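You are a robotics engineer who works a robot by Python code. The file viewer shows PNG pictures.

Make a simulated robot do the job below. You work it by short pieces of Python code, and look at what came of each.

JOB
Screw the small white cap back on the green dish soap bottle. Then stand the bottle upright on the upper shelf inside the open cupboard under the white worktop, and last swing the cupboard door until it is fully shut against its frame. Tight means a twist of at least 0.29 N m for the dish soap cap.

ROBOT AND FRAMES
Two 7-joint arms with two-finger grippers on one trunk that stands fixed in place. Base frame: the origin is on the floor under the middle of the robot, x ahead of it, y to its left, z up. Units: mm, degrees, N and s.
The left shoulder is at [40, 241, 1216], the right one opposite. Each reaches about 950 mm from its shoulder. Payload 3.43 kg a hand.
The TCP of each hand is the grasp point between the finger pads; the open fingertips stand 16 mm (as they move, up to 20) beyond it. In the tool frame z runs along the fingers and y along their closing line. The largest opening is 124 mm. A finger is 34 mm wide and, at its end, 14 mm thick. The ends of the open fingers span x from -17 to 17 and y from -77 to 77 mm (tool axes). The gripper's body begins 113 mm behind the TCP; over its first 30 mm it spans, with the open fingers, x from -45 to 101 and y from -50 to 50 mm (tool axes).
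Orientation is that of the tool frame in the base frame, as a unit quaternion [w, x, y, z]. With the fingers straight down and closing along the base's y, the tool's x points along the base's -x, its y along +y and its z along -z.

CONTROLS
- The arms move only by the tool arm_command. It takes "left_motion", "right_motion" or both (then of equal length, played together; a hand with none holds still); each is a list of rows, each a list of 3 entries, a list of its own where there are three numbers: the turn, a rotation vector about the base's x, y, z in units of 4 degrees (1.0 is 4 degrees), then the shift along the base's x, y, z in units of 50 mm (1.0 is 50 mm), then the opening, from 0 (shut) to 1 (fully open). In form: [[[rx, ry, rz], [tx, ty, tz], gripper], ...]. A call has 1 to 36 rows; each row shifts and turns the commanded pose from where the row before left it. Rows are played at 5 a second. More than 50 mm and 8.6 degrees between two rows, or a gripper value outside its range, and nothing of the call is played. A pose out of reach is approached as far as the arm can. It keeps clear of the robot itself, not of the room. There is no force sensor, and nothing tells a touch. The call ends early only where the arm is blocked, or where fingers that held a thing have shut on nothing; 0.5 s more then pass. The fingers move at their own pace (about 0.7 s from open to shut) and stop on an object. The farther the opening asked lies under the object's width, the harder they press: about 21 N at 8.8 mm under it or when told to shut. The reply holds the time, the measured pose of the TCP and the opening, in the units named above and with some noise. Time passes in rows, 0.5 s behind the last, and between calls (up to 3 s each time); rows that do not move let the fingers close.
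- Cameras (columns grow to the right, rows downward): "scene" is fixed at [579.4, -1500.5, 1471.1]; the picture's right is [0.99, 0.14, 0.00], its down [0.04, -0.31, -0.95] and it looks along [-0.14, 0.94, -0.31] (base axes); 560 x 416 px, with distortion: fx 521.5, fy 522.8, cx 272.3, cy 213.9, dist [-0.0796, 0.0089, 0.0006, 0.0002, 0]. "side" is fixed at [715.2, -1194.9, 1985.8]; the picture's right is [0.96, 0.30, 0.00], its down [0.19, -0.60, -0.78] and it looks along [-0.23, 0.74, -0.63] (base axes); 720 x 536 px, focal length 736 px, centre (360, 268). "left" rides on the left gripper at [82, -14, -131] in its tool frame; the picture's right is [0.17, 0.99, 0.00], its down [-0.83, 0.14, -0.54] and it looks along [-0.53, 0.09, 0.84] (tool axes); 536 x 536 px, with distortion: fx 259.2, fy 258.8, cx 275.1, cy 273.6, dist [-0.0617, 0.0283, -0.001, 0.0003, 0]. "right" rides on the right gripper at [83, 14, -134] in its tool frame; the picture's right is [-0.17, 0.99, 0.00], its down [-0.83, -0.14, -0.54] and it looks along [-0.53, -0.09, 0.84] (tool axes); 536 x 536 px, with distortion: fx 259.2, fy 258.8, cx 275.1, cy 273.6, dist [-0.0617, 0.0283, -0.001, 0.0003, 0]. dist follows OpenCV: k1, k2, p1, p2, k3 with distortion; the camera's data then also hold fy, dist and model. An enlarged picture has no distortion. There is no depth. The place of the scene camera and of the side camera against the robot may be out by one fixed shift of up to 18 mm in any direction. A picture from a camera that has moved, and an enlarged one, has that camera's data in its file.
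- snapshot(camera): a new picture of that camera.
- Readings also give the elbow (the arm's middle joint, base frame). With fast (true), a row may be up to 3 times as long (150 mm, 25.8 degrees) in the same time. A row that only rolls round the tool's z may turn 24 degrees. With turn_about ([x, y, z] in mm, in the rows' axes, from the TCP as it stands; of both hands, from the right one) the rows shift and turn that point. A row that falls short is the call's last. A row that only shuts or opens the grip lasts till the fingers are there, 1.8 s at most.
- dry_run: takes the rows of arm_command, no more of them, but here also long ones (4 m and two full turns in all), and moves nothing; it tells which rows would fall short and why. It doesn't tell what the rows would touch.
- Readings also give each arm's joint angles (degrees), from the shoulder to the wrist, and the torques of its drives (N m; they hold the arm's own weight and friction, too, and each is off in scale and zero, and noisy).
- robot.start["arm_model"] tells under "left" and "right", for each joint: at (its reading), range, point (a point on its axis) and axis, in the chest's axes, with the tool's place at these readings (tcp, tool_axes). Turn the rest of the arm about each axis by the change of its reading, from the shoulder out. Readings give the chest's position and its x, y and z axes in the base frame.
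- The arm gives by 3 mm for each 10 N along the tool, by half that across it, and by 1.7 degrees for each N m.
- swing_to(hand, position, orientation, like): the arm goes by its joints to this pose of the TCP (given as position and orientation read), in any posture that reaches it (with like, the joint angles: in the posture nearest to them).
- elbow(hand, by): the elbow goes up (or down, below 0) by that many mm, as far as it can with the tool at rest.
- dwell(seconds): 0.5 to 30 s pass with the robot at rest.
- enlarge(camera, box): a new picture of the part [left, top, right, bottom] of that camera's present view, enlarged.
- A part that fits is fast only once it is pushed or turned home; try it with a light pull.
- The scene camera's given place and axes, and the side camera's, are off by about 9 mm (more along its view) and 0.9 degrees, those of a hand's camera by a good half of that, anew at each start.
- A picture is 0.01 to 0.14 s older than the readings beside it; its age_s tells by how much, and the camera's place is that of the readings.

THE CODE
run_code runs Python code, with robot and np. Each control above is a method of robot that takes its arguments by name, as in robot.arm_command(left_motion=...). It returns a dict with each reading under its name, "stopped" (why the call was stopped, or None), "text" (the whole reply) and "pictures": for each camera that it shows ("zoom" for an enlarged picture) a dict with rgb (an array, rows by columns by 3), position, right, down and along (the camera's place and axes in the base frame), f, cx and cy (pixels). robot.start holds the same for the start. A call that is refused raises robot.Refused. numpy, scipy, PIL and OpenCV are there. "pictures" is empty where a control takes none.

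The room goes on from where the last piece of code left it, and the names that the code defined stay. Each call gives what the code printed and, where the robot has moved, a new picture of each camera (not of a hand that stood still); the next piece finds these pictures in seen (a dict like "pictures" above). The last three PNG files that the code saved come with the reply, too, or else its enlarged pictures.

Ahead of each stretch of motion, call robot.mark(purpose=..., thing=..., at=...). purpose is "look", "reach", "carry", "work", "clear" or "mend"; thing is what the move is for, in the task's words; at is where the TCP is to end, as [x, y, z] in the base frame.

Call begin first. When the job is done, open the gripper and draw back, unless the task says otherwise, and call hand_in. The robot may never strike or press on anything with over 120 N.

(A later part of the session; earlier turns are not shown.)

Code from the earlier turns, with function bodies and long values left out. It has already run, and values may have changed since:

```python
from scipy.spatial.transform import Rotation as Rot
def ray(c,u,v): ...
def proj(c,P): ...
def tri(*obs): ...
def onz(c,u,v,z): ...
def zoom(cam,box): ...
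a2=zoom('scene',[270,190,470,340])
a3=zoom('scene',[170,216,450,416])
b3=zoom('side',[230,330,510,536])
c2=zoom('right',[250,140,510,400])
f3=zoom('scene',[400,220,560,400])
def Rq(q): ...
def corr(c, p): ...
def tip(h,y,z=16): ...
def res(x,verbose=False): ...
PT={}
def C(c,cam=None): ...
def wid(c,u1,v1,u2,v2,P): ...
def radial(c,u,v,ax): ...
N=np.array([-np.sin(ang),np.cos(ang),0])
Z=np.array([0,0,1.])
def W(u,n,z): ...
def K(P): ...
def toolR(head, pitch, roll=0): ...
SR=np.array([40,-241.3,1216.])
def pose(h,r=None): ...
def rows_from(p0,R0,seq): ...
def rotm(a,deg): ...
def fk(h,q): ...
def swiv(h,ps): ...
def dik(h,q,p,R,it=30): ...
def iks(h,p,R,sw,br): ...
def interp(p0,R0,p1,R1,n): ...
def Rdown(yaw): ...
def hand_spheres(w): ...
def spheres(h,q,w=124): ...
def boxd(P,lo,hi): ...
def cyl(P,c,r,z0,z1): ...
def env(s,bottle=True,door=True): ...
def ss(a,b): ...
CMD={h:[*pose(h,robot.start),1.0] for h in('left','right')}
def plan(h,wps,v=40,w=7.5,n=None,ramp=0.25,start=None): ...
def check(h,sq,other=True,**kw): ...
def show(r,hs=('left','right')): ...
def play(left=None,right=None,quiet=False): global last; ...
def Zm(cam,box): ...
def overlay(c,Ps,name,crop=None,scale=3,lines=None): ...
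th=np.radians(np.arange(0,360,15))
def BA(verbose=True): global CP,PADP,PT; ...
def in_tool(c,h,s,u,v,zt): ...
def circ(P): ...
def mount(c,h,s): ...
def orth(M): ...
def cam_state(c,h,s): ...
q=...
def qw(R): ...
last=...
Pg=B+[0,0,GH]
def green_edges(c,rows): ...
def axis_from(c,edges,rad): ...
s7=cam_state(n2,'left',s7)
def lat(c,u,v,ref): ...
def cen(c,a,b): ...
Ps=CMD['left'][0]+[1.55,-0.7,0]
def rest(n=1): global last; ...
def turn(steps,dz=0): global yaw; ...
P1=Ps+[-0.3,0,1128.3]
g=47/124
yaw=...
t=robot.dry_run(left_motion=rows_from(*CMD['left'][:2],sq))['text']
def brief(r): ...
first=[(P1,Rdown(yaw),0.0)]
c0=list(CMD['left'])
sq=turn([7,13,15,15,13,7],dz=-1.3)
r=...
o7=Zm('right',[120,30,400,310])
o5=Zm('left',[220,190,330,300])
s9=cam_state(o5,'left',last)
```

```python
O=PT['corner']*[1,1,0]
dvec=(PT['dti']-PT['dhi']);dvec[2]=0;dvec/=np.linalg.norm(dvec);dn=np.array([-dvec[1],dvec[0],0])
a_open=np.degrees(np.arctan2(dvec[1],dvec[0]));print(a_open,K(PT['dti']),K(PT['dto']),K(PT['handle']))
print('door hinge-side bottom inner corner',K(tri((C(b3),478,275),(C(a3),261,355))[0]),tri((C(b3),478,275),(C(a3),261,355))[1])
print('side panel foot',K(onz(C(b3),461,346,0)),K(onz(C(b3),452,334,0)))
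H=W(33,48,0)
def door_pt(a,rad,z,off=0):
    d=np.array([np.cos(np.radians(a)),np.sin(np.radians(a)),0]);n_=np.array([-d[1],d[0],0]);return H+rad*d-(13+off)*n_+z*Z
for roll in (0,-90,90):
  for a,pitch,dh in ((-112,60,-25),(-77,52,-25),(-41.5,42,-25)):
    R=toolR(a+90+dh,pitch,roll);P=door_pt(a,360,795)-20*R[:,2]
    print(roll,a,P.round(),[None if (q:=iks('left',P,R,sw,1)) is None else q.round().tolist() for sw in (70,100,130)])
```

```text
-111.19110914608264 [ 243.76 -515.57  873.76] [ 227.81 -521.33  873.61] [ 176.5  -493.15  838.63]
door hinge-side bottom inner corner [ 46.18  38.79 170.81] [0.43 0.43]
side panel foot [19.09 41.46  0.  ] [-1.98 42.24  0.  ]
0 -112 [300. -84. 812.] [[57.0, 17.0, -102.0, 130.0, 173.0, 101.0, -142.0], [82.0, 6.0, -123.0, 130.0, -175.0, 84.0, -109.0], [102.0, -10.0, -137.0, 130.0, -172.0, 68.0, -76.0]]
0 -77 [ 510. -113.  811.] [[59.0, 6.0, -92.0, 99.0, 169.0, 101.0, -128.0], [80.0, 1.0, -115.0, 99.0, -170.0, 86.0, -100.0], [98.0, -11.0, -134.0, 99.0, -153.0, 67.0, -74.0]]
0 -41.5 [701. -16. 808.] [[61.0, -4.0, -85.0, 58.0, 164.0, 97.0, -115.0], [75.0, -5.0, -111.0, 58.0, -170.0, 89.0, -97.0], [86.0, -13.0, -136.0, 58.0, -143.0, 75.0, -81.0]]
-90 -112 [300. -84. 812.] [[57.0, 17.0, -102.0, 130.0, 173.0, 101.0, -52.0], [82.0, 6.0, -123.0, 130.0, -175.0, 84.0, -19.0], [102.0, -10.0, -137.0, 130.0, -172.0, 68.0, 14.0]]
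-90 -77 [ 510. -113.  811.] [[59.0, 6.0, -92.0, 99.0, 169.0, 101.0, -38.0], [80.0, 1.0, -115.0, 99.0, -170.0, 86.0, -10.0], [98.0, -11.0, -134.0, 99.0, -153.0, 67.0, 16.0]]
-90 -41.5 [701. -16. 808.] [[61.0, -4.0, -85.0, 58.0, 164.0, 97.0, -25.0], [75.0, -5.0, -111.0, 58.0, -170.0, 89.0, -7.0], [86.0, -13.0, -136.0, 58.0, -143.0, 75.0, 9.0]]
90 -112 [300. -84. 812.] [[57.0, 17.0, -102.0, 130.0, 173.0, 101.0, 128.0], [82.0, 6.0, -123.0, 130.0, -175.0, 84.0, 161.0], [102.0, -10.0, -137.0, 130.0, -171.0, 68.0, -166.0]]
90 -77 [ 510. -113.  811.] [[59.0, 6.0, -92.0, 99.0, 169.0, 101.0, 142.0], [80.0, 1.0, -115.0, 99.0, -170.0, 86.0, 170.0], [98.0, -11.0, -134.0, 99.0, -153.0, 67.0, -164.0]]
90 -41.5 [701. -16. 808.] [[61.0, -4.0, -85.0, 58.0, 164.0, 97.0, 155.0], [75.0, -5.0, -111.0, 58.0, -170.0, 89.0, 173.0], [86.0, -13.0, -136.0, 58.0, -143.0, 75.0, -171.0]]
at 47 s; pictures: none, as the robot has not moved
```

```python
H=W(30.3,33,0)
def door_pt(a,rad,z,off=0):
    d=np.array([np.cos(np.radians(a)),np.sin(np.radians(a)),0]);n_=np.array([-d[1],d[0],0]);return H+rad*d-off*n_+z*Z
def bottle_clear(sq):
    mn={}
    for p,R,g in sq:
        s=np.array([[*(p+[rr*np.cos(t),rr*np.sin(t),dz]),0] for t in th for dz,rr in [(d,32) for d in range(-132,40,12)]+[(82,17)]])
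        for k,v in env(s,bottle=False).items(): mn.setdefault(k,[]).append(v)
    return {k:(v if k=='top' else min(v)) for k,v in mn.items()}
wpR=[(Pg+[-6,-8,30],toolR(41,35),0),(W(270,20,1085),toolR(33,35),0),(W(365,-88,1030),toolR(26,35),0),(W(410,-100,850),toolR(26,35),0),(W(400,-70,705),toolR(28,35),0),(W(365,-5,682),toolR(30,35),0)]
sqR=plan('right',wpR,v=34,ramp=0.2,n=29)
check('right',sqR,bottle=False);print(bottle_clear(sqR));print(K(np.array([a[0] for a in sqR])).round().T)
q=np.array(last['right_joint angles']);o=[]
for p,R,g in sqR+plan('right',[(W(280,137,675),toolR(33,35),0),(W(280,137,658),toolR(33,35),0)],start=sqR[-1]):
    q,e=dik('right',q,p,R);ee=env(spheres('right',q,63),bottle=False);o.append((round(swiv('right',fk('right',q)[2])),ee['door'],ee['top']))
print(np.array(o).T)
PL=CMD['left'][0]
sqL=plan('left',[(PL+[-2,0,45],Rdown(142),.42),(PL+[-90,15,105],Rdown(105),.3),(np.array([400,230,1200]),Rdown(40),0.12)],n=22,start=(PL,CMD['left'][1],.42))
check('left',sqL)
Lq=sqL+[sqL[-1]]*(35-len(sqL));Rq_=[tuple(CMD['right'])]*6+sqR
print(robot.dry_run(left_motion=rows_from(*CMD['left'][:2],Lq),right_motion=rows_from(*CMD['right'][:2],Rq_))['text'])
```

```text
right 29 rows; step 40.4 1.6 {'top': 68, 'shelf': 146, 'wallL': 175, 'wallR': 179, 'door': 87, 'kettle': 43, 'arm': 7} q [ 53.  21. -96.  69.  -1. -27.  91.]
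{'top': [2, 10, 24, 39, 51, 57, 56, 50, 42, 34, 27, 35, 49, 61, 68, 71, 71, 70, 68, 70, 81, 88, 98, 104, 106, 108, 110, 111, 112], 'shelf': 50, 'wallL': 112, 'wallR': 190, 'door': 167, 'kettle': 36}
[[ 186.  186.  186.  189.  196.  210.  230.  252.  275.  298.  319.  339.  357.  372.  384.  393.  400.  406.  409.  412.  413.  412.  407.  398.  387.  378.
   371.  366.  365.]
 [ 166.  164.  159.  151.  135.  109.   79.   46.   13.  -16.  -42.  -64.  -81.  -93. -100. -103. -103. -102. -100.  -99.  -97.  -93.  -82.  -66.  -46.  -29.
   -16.   -8.   -5.]
 [1043. 1051. 1065. 1080. 1092. 1098. 1097. 1091. 1083. 1075. 1066. 1055. 1040. 1019.  994.  964.  931.  895.  857.  819.  782.  748.  720.  702.  692.  687.
   684.  683.  682.]]
[[ 96  96  96  97  97  97  97  97  96  96  96  95  95  95  95  95  96  96  95  95  94  93  92  90  89  88  87  87  86  86  86  86  86  85  83  80]
 [175 182 193 206 217 223 224 221 217 213 210 205 198 189 177 164 154 147 148 140 129 120 110 101  95  92  90  88  87  89  92  88  80  67  41  27]
 [113 122 135 150 162 169 168 162 154 146 139 134 127 116 101  84  72  68  68  83 108 134 143 137 127 117 110 107 105  95  66  45  28  26  41  49]]
left 22 rows; step 21.7 6.7 {'top': 200, 'shelf': 580, 'wallL': 264, 'wallR': 455, 'door': 292, 'kettle': 18, 'bottle': 9, 'arm': 23} q [ 132.   52. -102.  115. -100.  122. -119.]
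every row is in reach
at 47 s; pictures: scene, side
```

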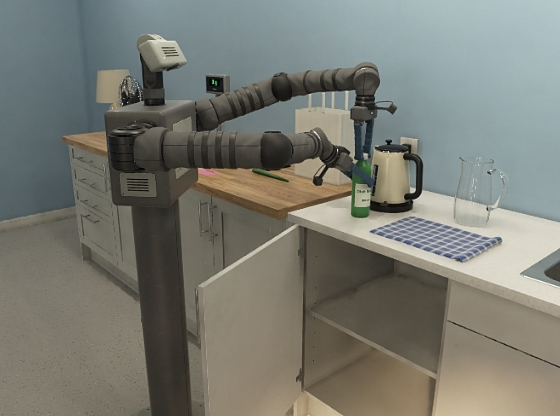

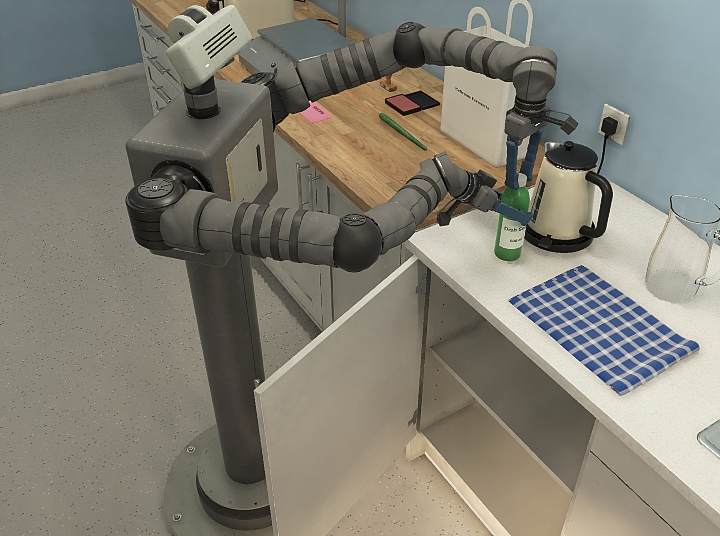

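```python
wpR[2]=(W(365,-88,1042),toolR(26,35),0)
sqR=plan('right',wpR,ramp=0.2,n=33)
sqL=plan('left',[(PL+[-2,1,45],Rdown(143),.42),(PL+[-85,40,110],Rdown(110),.3),(np.array([420,270,1230]),Rdown(55),0.12)],n=18,start=(PL,CMD['left'][1],.42))
nl=8
A=[(PL,CMD['left'][1],.42)]+sqL[:nl]
Lq=[(PL,CMD['left'][1],.42)]+sqL;Rq_=[tuple(CMD['right'])]*7+plan('right',wpR,ramp=0.2,n=29);Lq+=[Lq[-1]]*(36-len(Lq))
ql=np.array(last['left_joint angles']);qr=np.array(last['right_joint angles']);o=[]
for a,b in zip(Lq,Rq_):
    ql,_=dik('left',ql,*a[:2]);qr,_=dik('right',qr,*b[:2]);sl=spheres('left',ql,a[2]*124)
    o.append((ss(sl,spheres('right',qr,63)),ss(sl,np.array([[*(b[0]+[0,0,70]),17]]))))
print(np.array(o).T)
t=robot.dry_run(left_motion=rows_from(*CMD['left'][:2],Lq),right_motion=rows_from(*CMD['right'][:2],Rq_))['text'];print(t)
if t.startswith('every') and min(a for a,b in o)>15:
    robot.mark(purpose='clear',thing='small white cap',at=[420,270,1230])
    r=play(left=Lq[:len(sqL)+1]);show(r,['right'])
    p1=Zm('right',[220,350,350,480])
    if not r['stopped']:
        robot.mark(purpose='carry',thing='green dish soap bottle',at=W(285,135,659).tolist())
        r=play(right=sqR);st10=r
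        p2=Zm('scene',[270,200,490,363])
        p3=Zm('side',[300,270,620,508])
```

```text
[[ 23  23  24  28  39  52  60  65  67  72  75  85 108 141 178 213 244 273 300 325 351 376 393 410 429 449 473 496 498 495 491 487 483 480 478 478]
 [  6   7  13  28  48  68  84  94 100 104 110 123 146 177 213 249 283 315 343 369 391 412 431 451 472 494 519 543 563 577 582 579 575 571 568 568]]
every row is in reach
t 51.3 stopped None
  left [ 418.8  270.1 1229.5] err [-1.2  0.1 -0.5] [-0.15 -0.21  0.18] w 15.4 
    q [137.9, 53.3, -107.5, 108.6, -102.1, 127.2, -115.7] tau [15.77, -5.62, 8.07, -4.67, 0.09, 0.27, -0.27] elbow [210.4, 519.1, 1387.6]
t 51.3 stopped None
  right [ 646.9  225.8 1040.3] err [0.23 0.03 0.3 ] [ 0.03 -0.09  0.12] w 61.8 
    q [90.7, 2.9, -96.5, 82.7, 60.1, -52.5, 73.2] tau [23.03, 1.5, 11.68, -1.01, -0.73, 0.31, 0.34] elbow [406.8, -227.7, 1213.9]
t 58.3 stopped None
  right [667.  -21.7 680.5] err [-0.13 -0.01 -1.5 ] [ 0.07  0.03 -0.04] w 61.8 
    q [52.2, 21.3, -95.8, 68.9, -0.8, -27.4, 90.3] tau [22.64, 0.19, 11.16, 3.4, -0.95, 0.13, 0.29] elbow [316.2, -347.5, 995.9]
at 58 s; pictures: scene, right, left, side, 124_zoom.png, 126_zoom.png, 127_zoom.png
```

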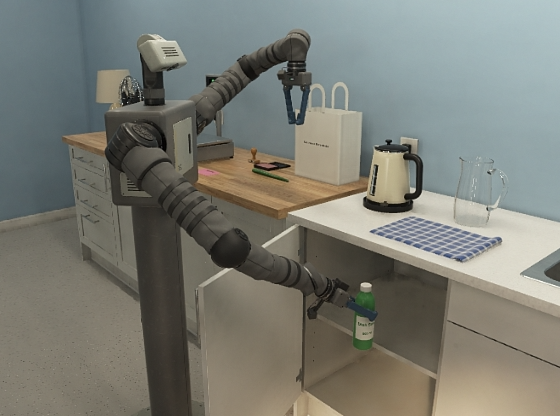

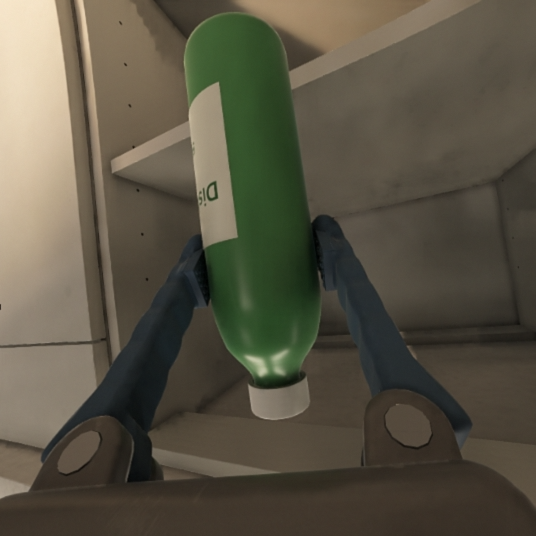

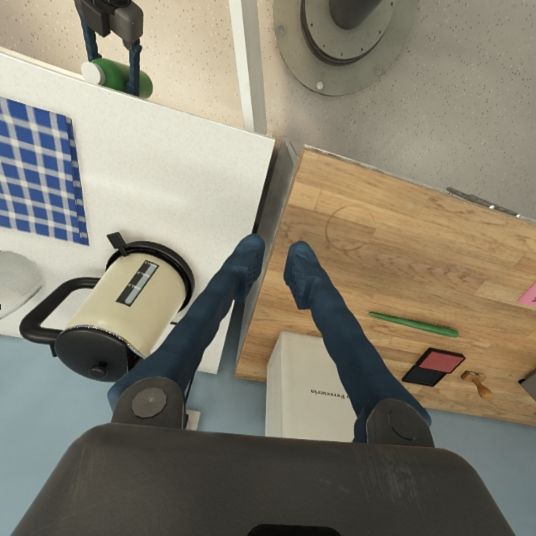

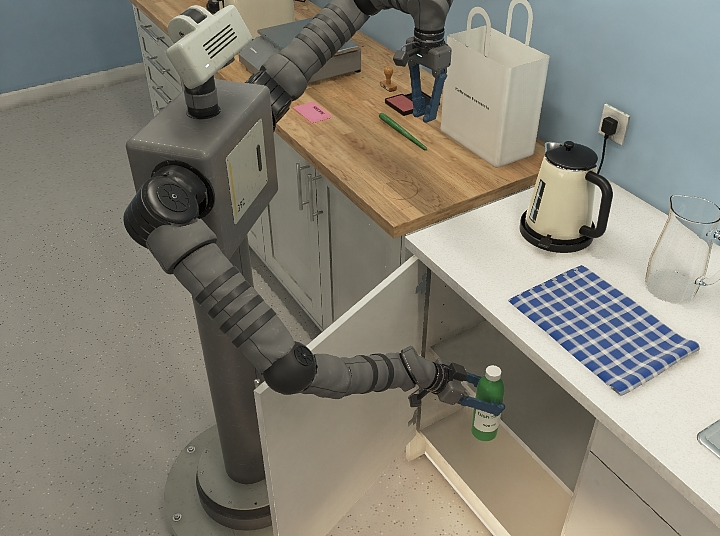

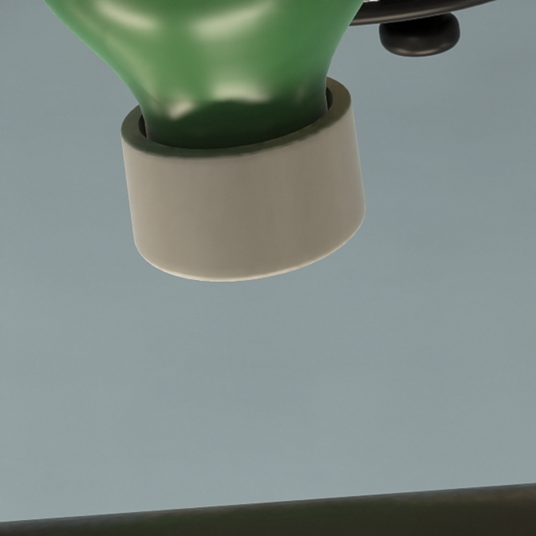

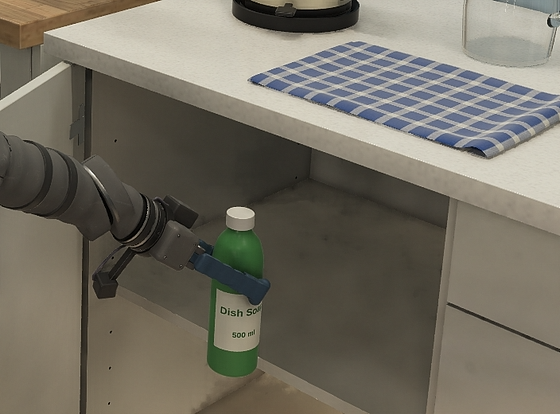

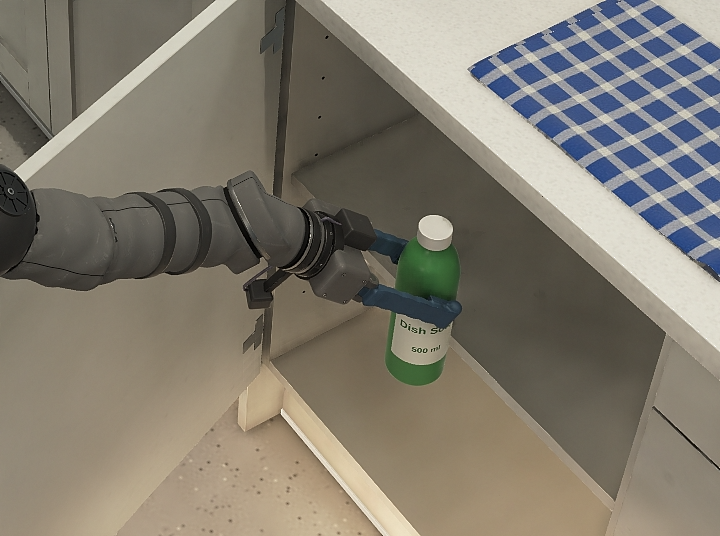

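```python
q1=Zm('right',[80,100,220,240]);q2=Zm('right',[280,0,480,200]);q3=Zm('right',[130,360,306,536])
s10=cam_state(q1,'right',last);print(s10['right_position'],K(s10['right_position']))
print('left cam edge',K(tri((C(p3),614,501),(C(f3),262,349))[0]))
```

```text
[668.27 -24.36 680.38] [367.62  -6.26 680.38]
left cam edge [593.27  75.69 519.32]
at 58 s; pictures: 129_zoom.png, 130_zoom.png, 131_zoom.png
```

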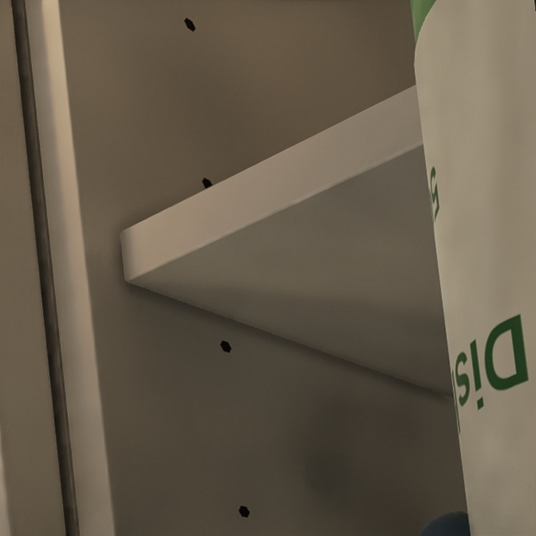

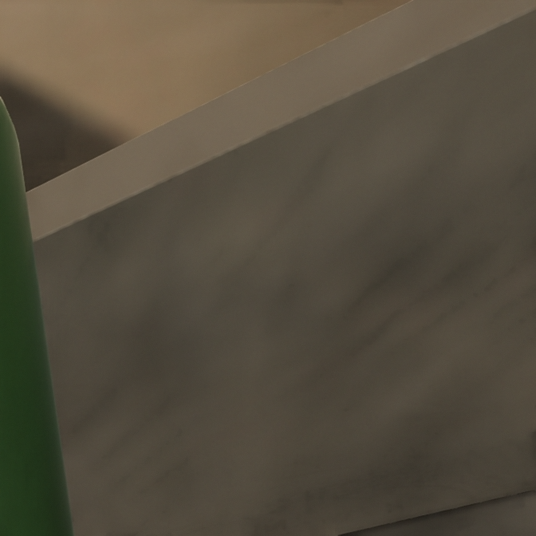

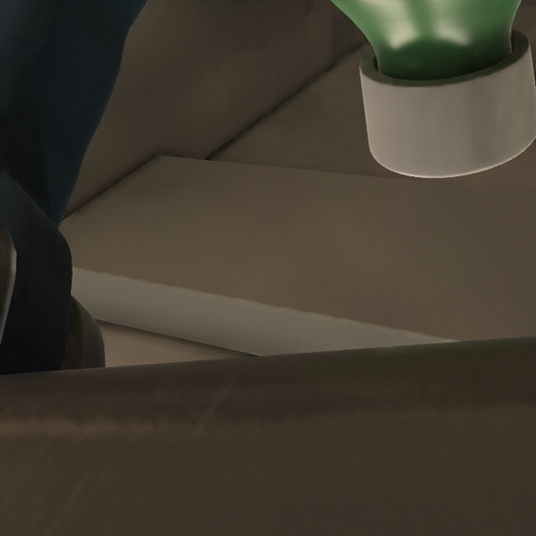

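```python
def onn(c,u,v,n):
    o,d=ray(C(c),u,v);t=(n-(o-O)@N)/(d@N);return K(o+t*d)
for n in (68,72,76):
    print(n,[onn(c,u,v,n)[[0,2]].round(1).tolist() for c,u,v in[(q1,126,282),(q1,421,145),(q2,34,241),(q2,300,118),(q2,535,10),(p3,614,501),(p3,455,340),(p3,293,175),(f3,262,349),(a2,109,324)]])
print(tri((C(q1),126,282),(C(c2),73,299)),K(tri((C(q1),126,282),(C(c2),73,299))[0]))
print('rail',onn(q3,74,268,53),onn(q3,452,341,53))
for u,n,hd in ((280,137,33),(300,130,33),(300,135,32),(320,125,31),(290,135,36),(270,140,37)):
    sq=plan('right',[(W((u+365)/2+8,70,677),toolR((30+hd)/2,35),0),(W(u,n,672),toolR(hd,35),0)],v=22,ramp=.3)+[(W(u,n,z),toolR(hd,35),0) for z in(667,662,658,656)]
    print(u,n,hd,round(np.linalg.norm(sq[-1][0]-245*sq[-1][1][:,2]-SR)));rows=check('right',sq,bottle=False);print(robot.dry_run(right_motion=rows)['text'])
```

```text
68 [[595.8, 527.3], [467.9, 526.8], [352.7, 526.2], [271.5, 526.0], [217.1, 526.1], [597.7, 531.1], [352.1, 529.7], [47.0, 529.5], [598.0, 525.2], [47.1, 529.6]]
72 [[601.4, 524.1], [471.0, 523.6], [353.7, 523.0], [270.9, 522.8], [215.5, 522.9], [595.1, 524.8], [348.5, 523.4], [42.1, 523.3], [595.8, 522.2], [43.1, 526.6]]
76 [[606.9, 520.9], [474.2, 520.4], [354.7, 519.8], [270.4, 519.6], [213.9, 519.7], [592.6, 518.6], [344.9, 517.2], [37.2, 517.0], [593.6, 519.2], [39.1, 523.6]]
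(array([ 897.71, -117.57,  523.27]), array([3.11, 3.11])) [601.3   75.77 523.27]
rail [557.7   53.   852.49] [406.47  53.   853.2 ]
280 137 33 700
right 15 rows; step 21.6 0.4 {'top': 38, 'shelf': 106, 'wallL': 150, 'wallR': 186, 'door': 23, 'kettle': 206, 'arm': 393} q [ 50. -14. -96.  19.  -8.  -7.  87.]
every row is in reach
300 130 33 700
right 14 rows; step 21.7 0.4 {'top': 43, 'shelf': 106, 'wallL': 171, 'wallR': 186, 'door': 31, 'kettle': 215, 'arm': 398} q [ 51. -13. -96.  18.  -8.  -5.  86.]
every row is in reach
300 135 32 704
right 15 rows; step 20.2 0.3 {'top': 39, 'shelf': 108, 'wallL': 167, 'wallR': 186, 'door': 24, 'kettle': 210, 'arm': 377} q [ 51. -17. -97.  10. -29.  -2. 107.]
every row is in reach
320 125 31 702
right 14 rows; step 20.0 0.2 {'top': 45, 'shelf': 107, 'wallL': 187, 'wallR': 185, 'door': 28, 'kettle': 222, 'arm': 385} q [ 50. -15. -88.  10. -15.  -1.  84.]
every row is in reach
290 135 36 702
right 15 rows; step 20.8 0.8 {'top': 41, 'shelf': 107, 'wallL': 167, 'wallR': 186, 'door': 24, 'kettle': 212, 'arm': 379} q [ 50. -17. -94.  10.  -9.   3.  79.]
every row is in reach
270 140 37 701
right 16 rows; step 20.6 0.9 {'top': 38, 'shelf': 106, 'wallL': 148, 'wallR': 186, 'door': 24, 'kettle': 206, 'arm': 389} q [ 51. -15. -97.  17.  -7.  -2.  83.]
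every row is in reach
at 58 s; pictures: scene, side
```

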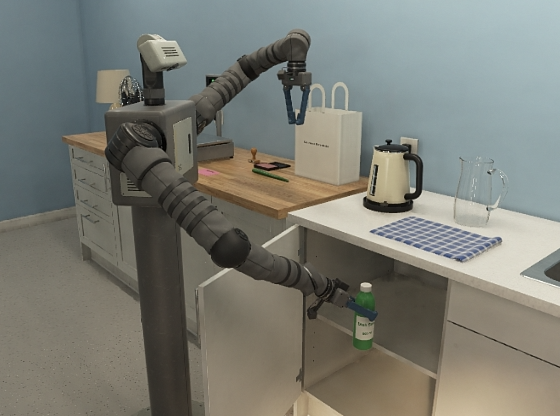

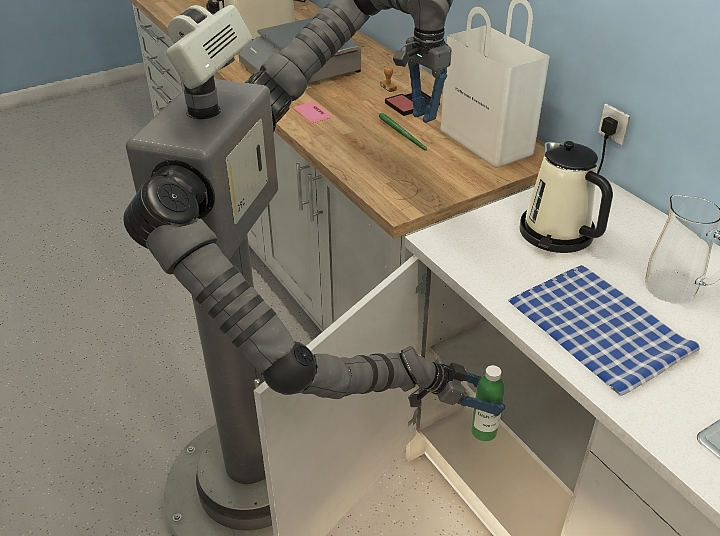

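```python
u,n,hd=287,128,32
Rp=toolR(hd,35)
sq=plan('right',[(W((u+365)/2+8,68,676),toolR(31,35),0),(W(u+2,n-3,669),Rp,0)],v=22,ramp=.3)[:-1]+[(W(u,n,z),Rp,0) for z in(666,662,658.5,656,654.5)]
rows=check('right',sq,bottle=False);t=robot.dry_run(right_motion=rows)['text'];print(t,np.linalg.norm(sq[-1][0]-245*Rp[:,2]-SR))
if t.startswith('every'):
    robot.mark(purpose='carry',thing='green dish soap bottle',at=sq[-1][0].tolist())
    r=play(right=sq)
    p2=Zm('scene',[310,250,430,339]);p3=Zm('side',[300,270,620,508]);p4=Zm('right',[150,0,330,180]);print(K(cam_state(p4,'right',r)['right_position']))
```

```text
right 14 rows; step 21.8 0.3 {'top': 48, 'shelf': 105, 'wallL': 156, 'wallR': 186, 'door': 29, 'kettle': 217, 'arm': 412} q [ 51. -10. -97.  25.  -6. -12.  89.]
every row is in reach 695.6424523460203
t 61.7 stopped None
  right [696.1 128.5 654. ] err [-0.61 -1.14 -0.5 ] [ 0.11 -0.02  0.  ] w 61.8 
    q [50.2, -9.7, -94.7, 26.5, -5.5, -12.1, 86.2] tau [23.24, -5.0, 6.3, 2.3, -0.48, 0.35, 0.33] elbow [312.6, -148.2, 986.1]
[287.28 126.72 653.51]
at 62 s; pictures: scene, right, side, 141_zoom.png, 142_zoom.png, 143_zoom.png
```

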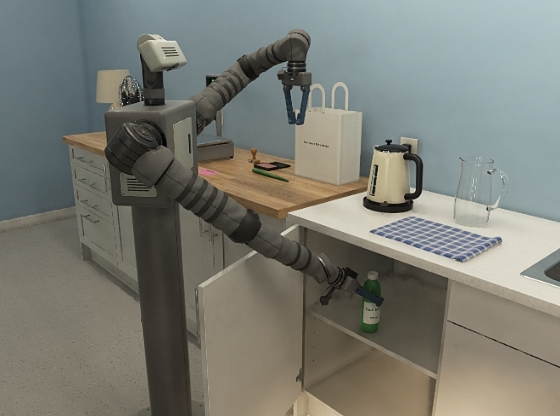

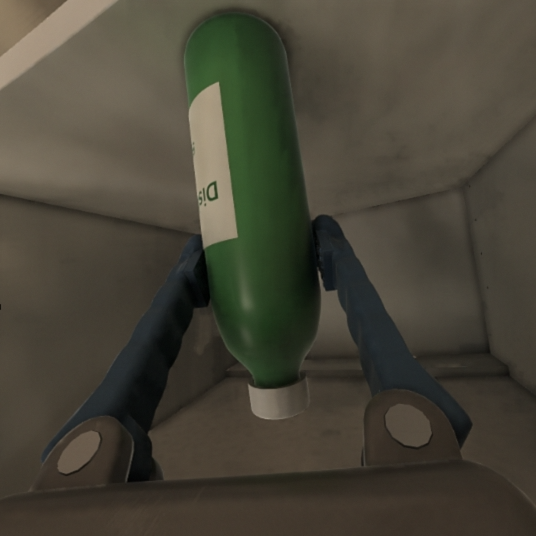

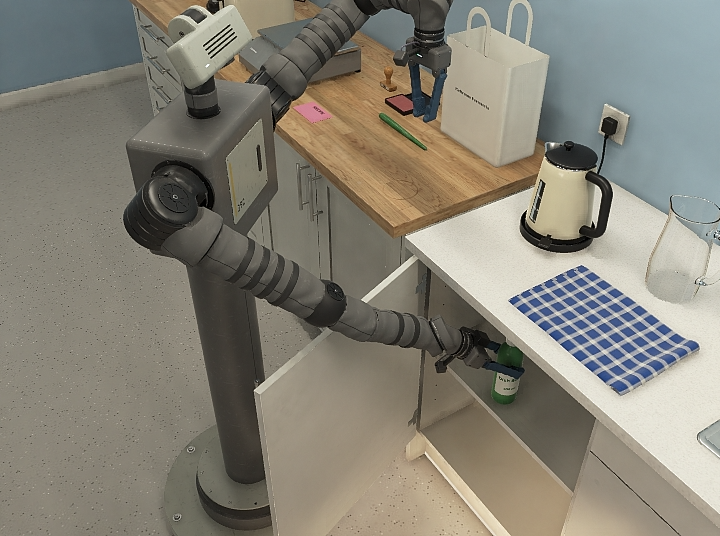

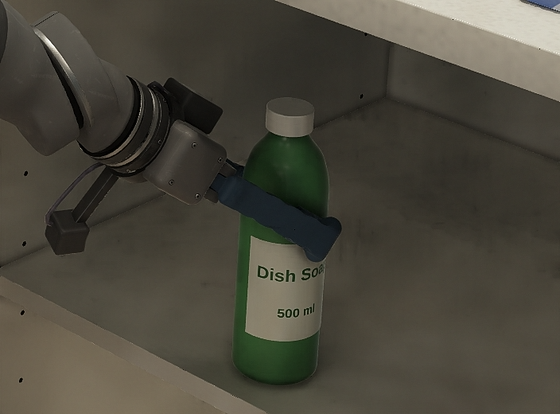

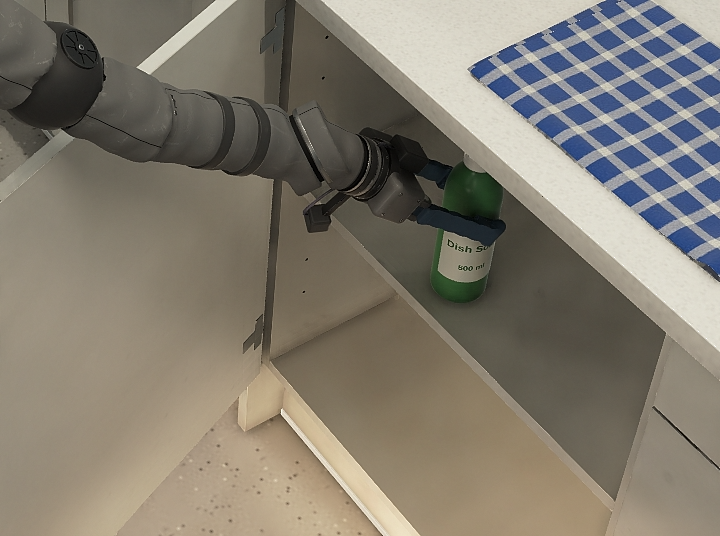

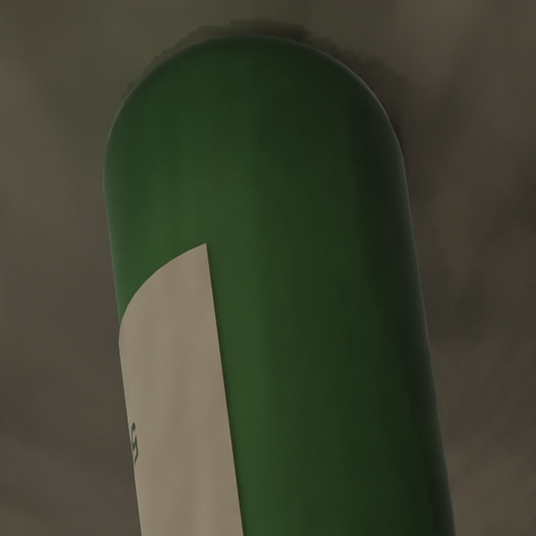

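```python
P,e=tri((C(p2),246,332),(C(p3),438,272));print(K(P),e,'base',P[2]-40.4)
P,e=tri((C(p2),246,332),(C(p3),438,272),(C(p4),206.5,243));print(K(P),e,'base',P[2]-40.4)
p5=Zm('right',[0,0,160,160])
def grav(h,q):
    p,R,ps,ax=fk(h,q);return np.cross(ax,(p-ps)/1000)[:,2]
print(grav('right',last['right_joint angles']))
```

```text
[287.49  92.1  566.22] [0.3 0.3] base 525.8197644026222
[284.26  95.76 562.54] [0.91 1.16 0.43] base 522.1436720241016
[ 0.66 -0.24  0.17  0.14 -0.04  0.01 -0.  ]
at 62 s; pictures: 145_zoom.png
```

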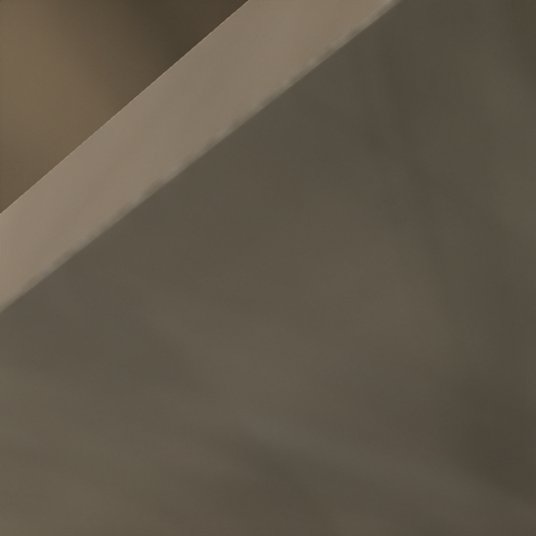

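```python
for n_ in (70,72,74,76,78):
    print(n_,[onn(c,u_,v,n_)[[0,2]].round(1).tolist() for c,u_,v in[(q2,34,241),(q2,300,118),(q2,535,10),(p5,0,310),(p5,200,153),(p5,397,0)]])
```

```text
70 [[353.2, 524.6], [271.2, 524.4], [216.3, 524.5], [420.7, 528.4], [360.4, 527.9], [315.7, 527.8]]
72 [[353.7, 523.0], [270.9, 522.8], [215.5, 522.9], [425.4, 525.0], [363.7, 524.5], [317.9, 524.4]]
74 [[354.2, 521.4], [270.6, 521.2], [214.7, 521.3], [430.1, 521.6], [366.9, 521.1], [320.0, 521.0]]
76 [[354.7, 519.8], [270.4, 519.6], [213.9, 519.7], [434.8, 518.3], [370.2, 517.7], [322.2, 517.6]]
78 [[355.2, 518.2], [270.1, 518.0], [213.1, 518.1], [439.6, 514.9], [373.4, 514.4], [324.4, 514.2]]
at 62 s; pictures: none, as the robot has not moved
```

```python
r=play(right=[(W(u,n,z),Rp,0) for z in(652.8,651.5)])
p2=Zm('scene',[310,250,430,339])
```

```text
t 62.6 stopped None
  right [695.8 130.9 654.4] err [-0.91  1.26  2.9 ] [-0.08  0.09  0.04] w 61.8 
    q [50.4, -10.5, -95.4, 25.2, -4.6, -11.7, 85.7] tau [18.29, -3.75, 4.23, 0.3, -0.06, 0.02, 0.25] elbow [309.8, -142.7, 986.3]
at 63 s; pictures: scene, side, 147_zoom.png
```

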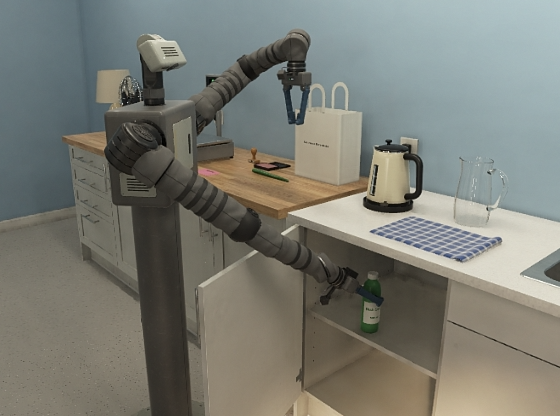

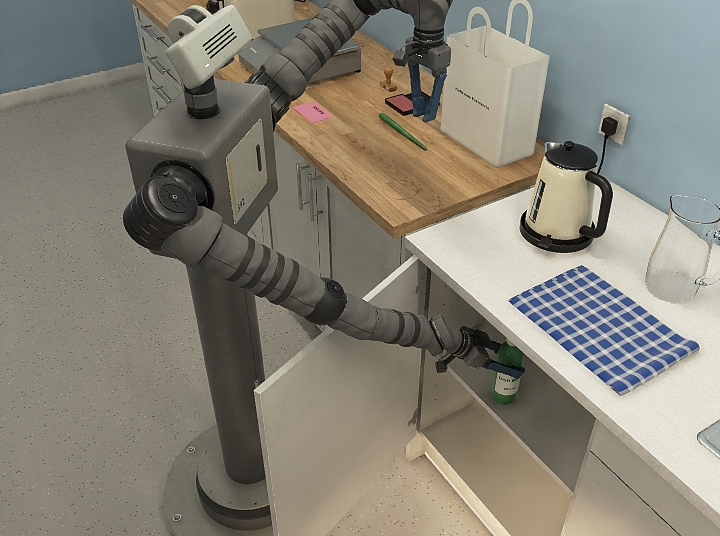

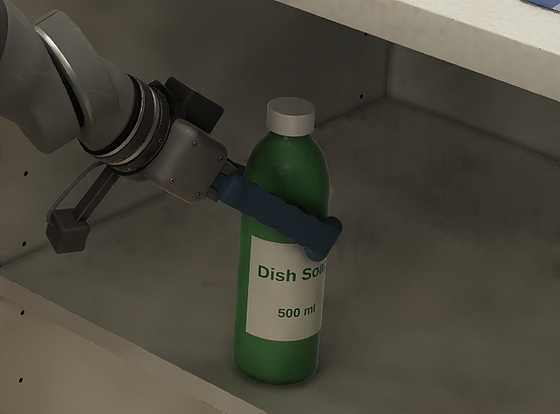

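```python
Pp=CMD['right'][0].copy();hv=np.array([np.cos(np.radians(32)),np.sin(np.radians(32)),0]);go=98/124
wpO=[(Pp-75*hv+[0,0,25],Rp,go),(W(330,-60,770),toolR(24,35),go),(W(450,-200,950),toolR(10,35),go),(np.array([590,-400,1060.]),toolR(0,35),go)]
sqO=plan('right',wpO,v=38,ramp=.25,start=(Pp+[0,0,2],Rp,go))
check('right',sqO,bottle=False);print(K(np.array([a[0] for a in sqO])).round().T)
Bs=W(287,129,0)
def bdist(p,R,g):
    hs=hand_spheres(g*124);return round(float((cyl(hs[:,:3]@R.T+p,Bs[:2],32,521,735)-hs[:,3]).min()))
print([bdist(*a) for a in sqO])
def door_poses(rad,z,p0,p1,dh0,dh1,roll=0,al=(-111,-100,-88,-76,-64,-52,-41.4)):
    o=[]
    for a in al:
        t=np.clip((a+111.2)/69.75,0,1);R=toolR(a+90+dh0+(dh1-dh0)*t,p0+(p1-p0)*t,roll);o.append((door_pt(a,rad,z,8)-15*R[:,2],R,0.1))
    return o
for rad,z,p0_,p1_,dh0,dh1 in [(360,800,65,48,0,0),(360,800,65,48,20,0),(360,800,65,48,30,10),(340,800,65,48,40,20),(380,800,65,50,40,0),(360,800,60,45,30,-10)]:
    dp=door_poses(rad,z,p0_,p1_,dh0,dh1)
    pre=[(dp[0][0]-dn*35+[0,0,160],dp[0][1],.1),(dp[0][0]-dn*25,dp[0][1],.1)]
    Lq=[tuple(CMD['left'])]*4+pre+dp;Rq_=wpO+[wpO[-1]]*(len(Lq)-4)
    print((rad,z,p0_,p1_,dh0,dh1),robot.dry_run(left_motion=rows_from(*CMD['left'][:2],Lq),right_motion=rows_from(*CMD['right'][:2],Rq_))['text'])
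    q=np.array(last['left_joint angles']);pa,Ra=CMD['left'][:2];o=[]
    for p,R,g in pre+dp:
        for pp,RR in interp(pa,Ra,p,R,8): q,e=dik('left',q,pp,RR)
        pa,Ra=p,R;o.append(q.round())
    print(np.array(o)[[1,5,8]],env(spheres('left',q,12),False,False)['top'])
```

```text
right 25 rows; step 40.7 2.0 {'top': 58, 'shelf': 105, 'wallL': 145, 'wallR': 221, 'door': 29, 'kettle': 226, 'arm': 418} q [ 75.  82. -76. 124.  60. -61.  74.]
[[ 286.  282.  277.  270.  266.  268.  280.  298.  319.  340.  359.  377.  394.  410.  427.  444.  461.  480.  499.  517.  532.  543.  551.  556.  558.]
 [ 125.  117.  102.   83.   59.   31.    2.  -24.  -48.  -71.  -92. -112. -131. -151. -171. -192. -215. -239. -264. -286. -305. -320. -331. -337. -340.]
 [ 654.  657.  660.  666.  675.  689.  709.  732.  757.  783.  810.  837.  864.  891.  917.  942.  964.  986. 1006. 1023. 1036. 1047. 1054. 1059. 1060.]]
[11, 12, 15, 24, 42, 57, 71, 86, 107, 132, 161, 192, 225, 258, 292, 327, 362, 398, 435, 467, 494, 515, 530, 539, 542]
(360, 800, 65, 48, 0, 0) left hand would fall short: row 13 (row 13: joint 2 at its end (1 is at the shoulder); short by 16.0 mm and 3.0 degrees; no clear posture reaches the last pose from here; it does with the tool turned by [-7.0, -8.0, -10.0] degrees about the base axes)
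[[  98.  -17. -128.  126. -155.   83.  -67.]
 [  93.  -17. -127.   84. -139.   83.  -76.]
 [  74.  -30. -149.   11. -111.   84. -100.]] 16
(360, 800, 65, 48, 20, 0) left hand would fall short: row 5, 6, 13 (row 5: the arm would meet the robot's body; short by 15.0 mm and 2.0 degrees; no clear posture reaches the last pose from here; it does with the tool turned by [-7.0, -8.0, -10.0] degrees about the base axes)
[[  99.  -23. -126.  120. -145.   87.  -54.]
 [  94.  -22. -130.   78. -131.   84.  -72.]
 [  90.  -26. -154.   42. -101.   79.  -82.]] 13
(360, 800, 65, 48, 30, 10) left hand would fall short: row 5, 12, 13 (row 5: the arm would meet the robot's body; short by 6.0 mm and 1.0 degrees; no clear posture reaches the last pose from here; it does with the tool turned by [-12.0, -19.0, -20.0] degrees about the base axes)
[[   99.   -25.  -125.   117.  -140.    89.   -48.]
 [   93.   -25.  -130.    71.  -126.    88.   -70.]
 [ 4773. -1133. -1365.  6321.  5278. -2109.  1602.]] 336
(340, 800, 65, 48, 40, 20) left hand would fall short: row 12, 13 (row 12: joint 2, 5 at its end (1 is at the shoulder); short by 36.0 mm and 5.0 degrees; no clear posture reaches the last pose from here; it does with the tool turned by [-8.0, -21.0, -20.0] degrees about the base axes)
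[[   98.   -23.  -125.   116.  -138.    92.   -44.]
 [   92.   -25.  -130.    69.  -124.    93.   -67.]
 [ 4337.  3572.  2385.   841. -3185.  3869.  3075.]] 228
(380, 800, 65, 50, 40, 0) left hand would fall short: row 12, 13 (row 12: the arm would meet the robot's body; short by 26.0 mm and 2.0 degrees; no clear posture reaches the last pose from here; it does with the tool turned by [-15.0, -17.0, -19.0] degrees about the base axes)
[[  98.  -29. -124.  111. -133.   90.  -44.]
 [  92.  -28. -132.   65. -121.   86.  -73.]
 [  77.  -37. -202.   17.  -49.   76. -100.]] 29
(360, 800, 60, 45, 30, -10) left hand would fall short: row 5, 6 (row 5: the arm would meet the robot's body; short by 29.0 mm and 3.0 degrees; another posture of the arm reaches the last pose)
[[ 100.  -30. -127.  117. -141.   91.  -44.]
 [  96.  -25. -134.   78. -130.   84.  -68.]
 [  83.  -23. -141.   38. -125.   80.  -88.]] 18
at 63 s; pictures: scene, side
```

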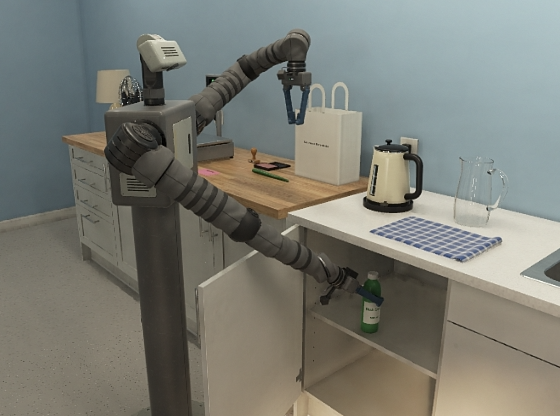

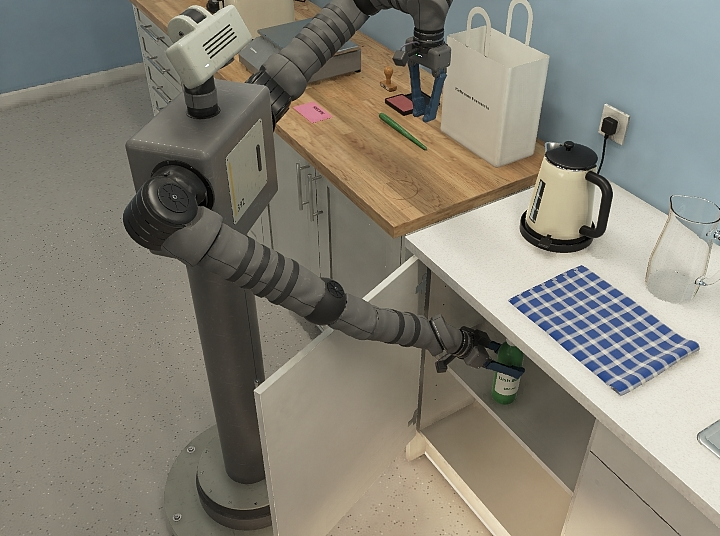

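```python
def support(R,nrm,w):
    c=np.array([[sx*10,sy*(w/2+7),12.5] for sx in(-1,1) for sy in(-1,1)])@R.T;i=np.argmax(c@nrm);return c[i]+7*nrm
GW=15/124
def door_pose(a,par,off=0):
    rad,z0,z1,p0,p1,dh0,dh1=par;t=np.clip((a+111.2)/69.75,0,1);R=toolR(a+90+dh0+(dh1-dh0)*t,p0+(p1-p0)*t)
    nrm=np.array([-np.sin(np.radians(a)),np.cos(np.radians(a)),0])
    return (door_pt(a,rad,z0+(z1-z0)*t,off)-support(R,nrm,15),R,GW)
for par in [(330,785,785,62,43,-5,-18),(320,785,785,60,42,-8,-15),(300,790,790,60,42,-8,-15),(340,780,780,62,45,-8,-20),(330,795,795,58,40,-8,-15)]:
    dp=[door_pose(a,par) for a in np.linspace(-111.2,-40,9)]
    pre=[(dp[0][0]-dn*30+[0,0,160],dp[0][1],.1),(dp[0][0]-dn*25,dp[0][1],.1)]
    Lq=[tuple(CMD['left'])]*4+pre+dp;Rq_=wpO+[wpO[-1]]*(len(Lq)-4)
    print(par,robot.dry_run(left_motion=rows_from(*CMD['left'][:2],Lq),right_motion=rows_from(*CMD['right'][:2],Rq_))['text'])
    q=np.array(last['left_joint angles']);pa,Ra=CMD['left'][:2];o=[]
    for p,R,g in pre+dp:
        for pp,RR in interp(pa,Ra,p,R,8): q,e=dik('left',q,pp,RR)
        pa,Ra=p,R;o.append(q.round())
    print(np.array(o)[[0,1,6,10]],env(spheres('left',q,12),False,False)['top'])
```

```text
(330, 785, 785, 62, 43, -5, -18) left hand would fall short: row 5 (row 5: joint 4 at its end (1 is at the shoulder); short by 152.0 mm and 28.0 degrees; another posture of the arm reaches the last pose)
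[[ 112.   -7. -110.  141. -144.   88.  -77.]
 [  94.  -16. -134.  129. -167.   86.  -67.]
 [  91.  -13. -131.   93. -153.   81.  -73.]
 [  82.  -15. -133.   52. -143.   82.  -82.]] 26
(320, 785, 785, 60, 42, -8, -15) left hand would fall short: row 5, 6, 7 (row 5: joint 4 at its end (1 is at the shoulder); short by 188.0 mm and 36.0 degrees; another posture of the arm reaches the last pose)
[[ 112.   -5. -112.  144. -150.   89.  -78.]
 [  94.  -15. -137.  131. -173.   87.  -68.]
 [  90.  -12. -131.   95. -157.   83.  -73.]
 [  81.  -15. -132.   52. -146.   86.  -82.]] 31
(300, 790, 790, 60, 42, -8, -15) left hand would fall short: row 5, 6, 7 (row 5: joint 4 at its end (1 is at the shoulder); short by 185.0 mm and 37.0 degrees; another posture of the arm reaches the last pose)
[[ 112.   -1. -113.  146. -151.   89.  -80.]
 [  93.  -10. -137.  133. -176.   88.  -71.]
 [  90.   -9. -130.   99. -160.   86.  -73.]
 [  83.  -11. -131.   60. -150.   89.  -79.]] 31
(340, 780, 780, 62, 45, -8, -20) left hand would fall short: row 5 (row 5: joint 4 at its end (1 is at the shoulder); short by 162.0 mm and 30.0 degrees; another posture of the arm reaches the last pose)
[[ 112.   -8. -111.  140. -145.   87.  -79.]
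 [  94.  -17. -135.  128. -168.   84.  -69.]
 [  90.  -13. -131.   91. -152.   78.  -75.]
 [  81.  -15. -132.   49. -142.   78.  -85.]] 21
(330, 795, 795, 58, 40, -8, -15) left hand would fall short: row 5, 6, 7 (row 5: joint 4 at its end (1 is at the shoulder); short by 195.0 mm and 37.0 degrees; another posture of the arm reaches the last pose)
[[ 114.   -8. -111.  144. -149.   90.  -75.]
 [  96.  -18. -137.  131. -173.   89.  -65.]
 [  92.  -15. -132.   94. -156.   84.  -71.]
 [  81.  -17. -134.   49. -144.   85.  -82.]] 32
at 63 s; pictures: scene, side
```

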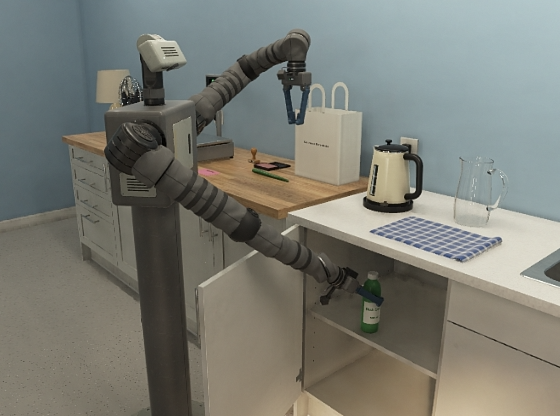

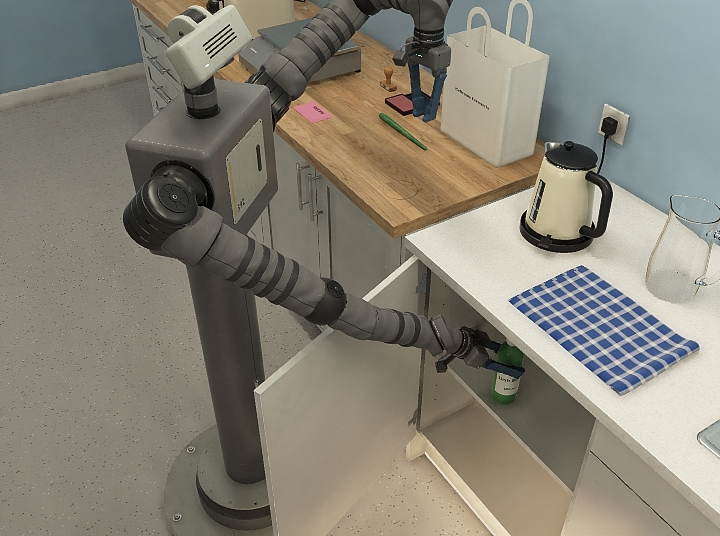

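```python
wpO[-1]=(np.array([610,-390,1060.]),toolR(0,35),go)
sqO=[(Pp+[0,0,1.5],Rp,0.0),(Pp+[0,0,1.5],Rp,go)]+plan('right',wpO,v=38,ramp=.25,start=(Pp+[0,0,1.5],Rp,go))
rows=check('right',sqO,bottle=False);t=robot.dry_run(right_motion=rows)['text'];print(t)
if t.startswith('every'):
    robot.mark(purpose='clear',thing='green dish soap bottle',at=wpO[-1][0].tolist())
    r=play(right=sqO)
    p2=Zm('scene',[310,250,430,339]);p3=Zm('side',[230,330,510,536]);p6=Zm('side',[440,310,620,444])
```

```text
right 27 rows; step 40.1 2.0 {'top': 58, 'shelf': 103, 'wallL': 145, 'wallR': 222, 'door': 25, 'kettle': 225, 'arm': 411} q [ 75.  78. -76. 121.  60. -63.  74.]
every row is in reach
t 68.9 stopped None
  right [ 610.  -390.1 1058.6] err [ 0.  -0.1 -1.4] [ 0.15 -0.03  0.21] w 98.4 
    q [75.5, 78.1, -76.5, 121.0, 60.5, -62.4, 74.1] tau [12.25, 5.19, 11.7, -0.49, -0.8, 0.51, 0.25] elbow [142.8, -594.4, 1196.9]
at 69 s; pictures: scene, right, side, 164_zoom.png, 165_zoom.png, 166_zoom.png
```

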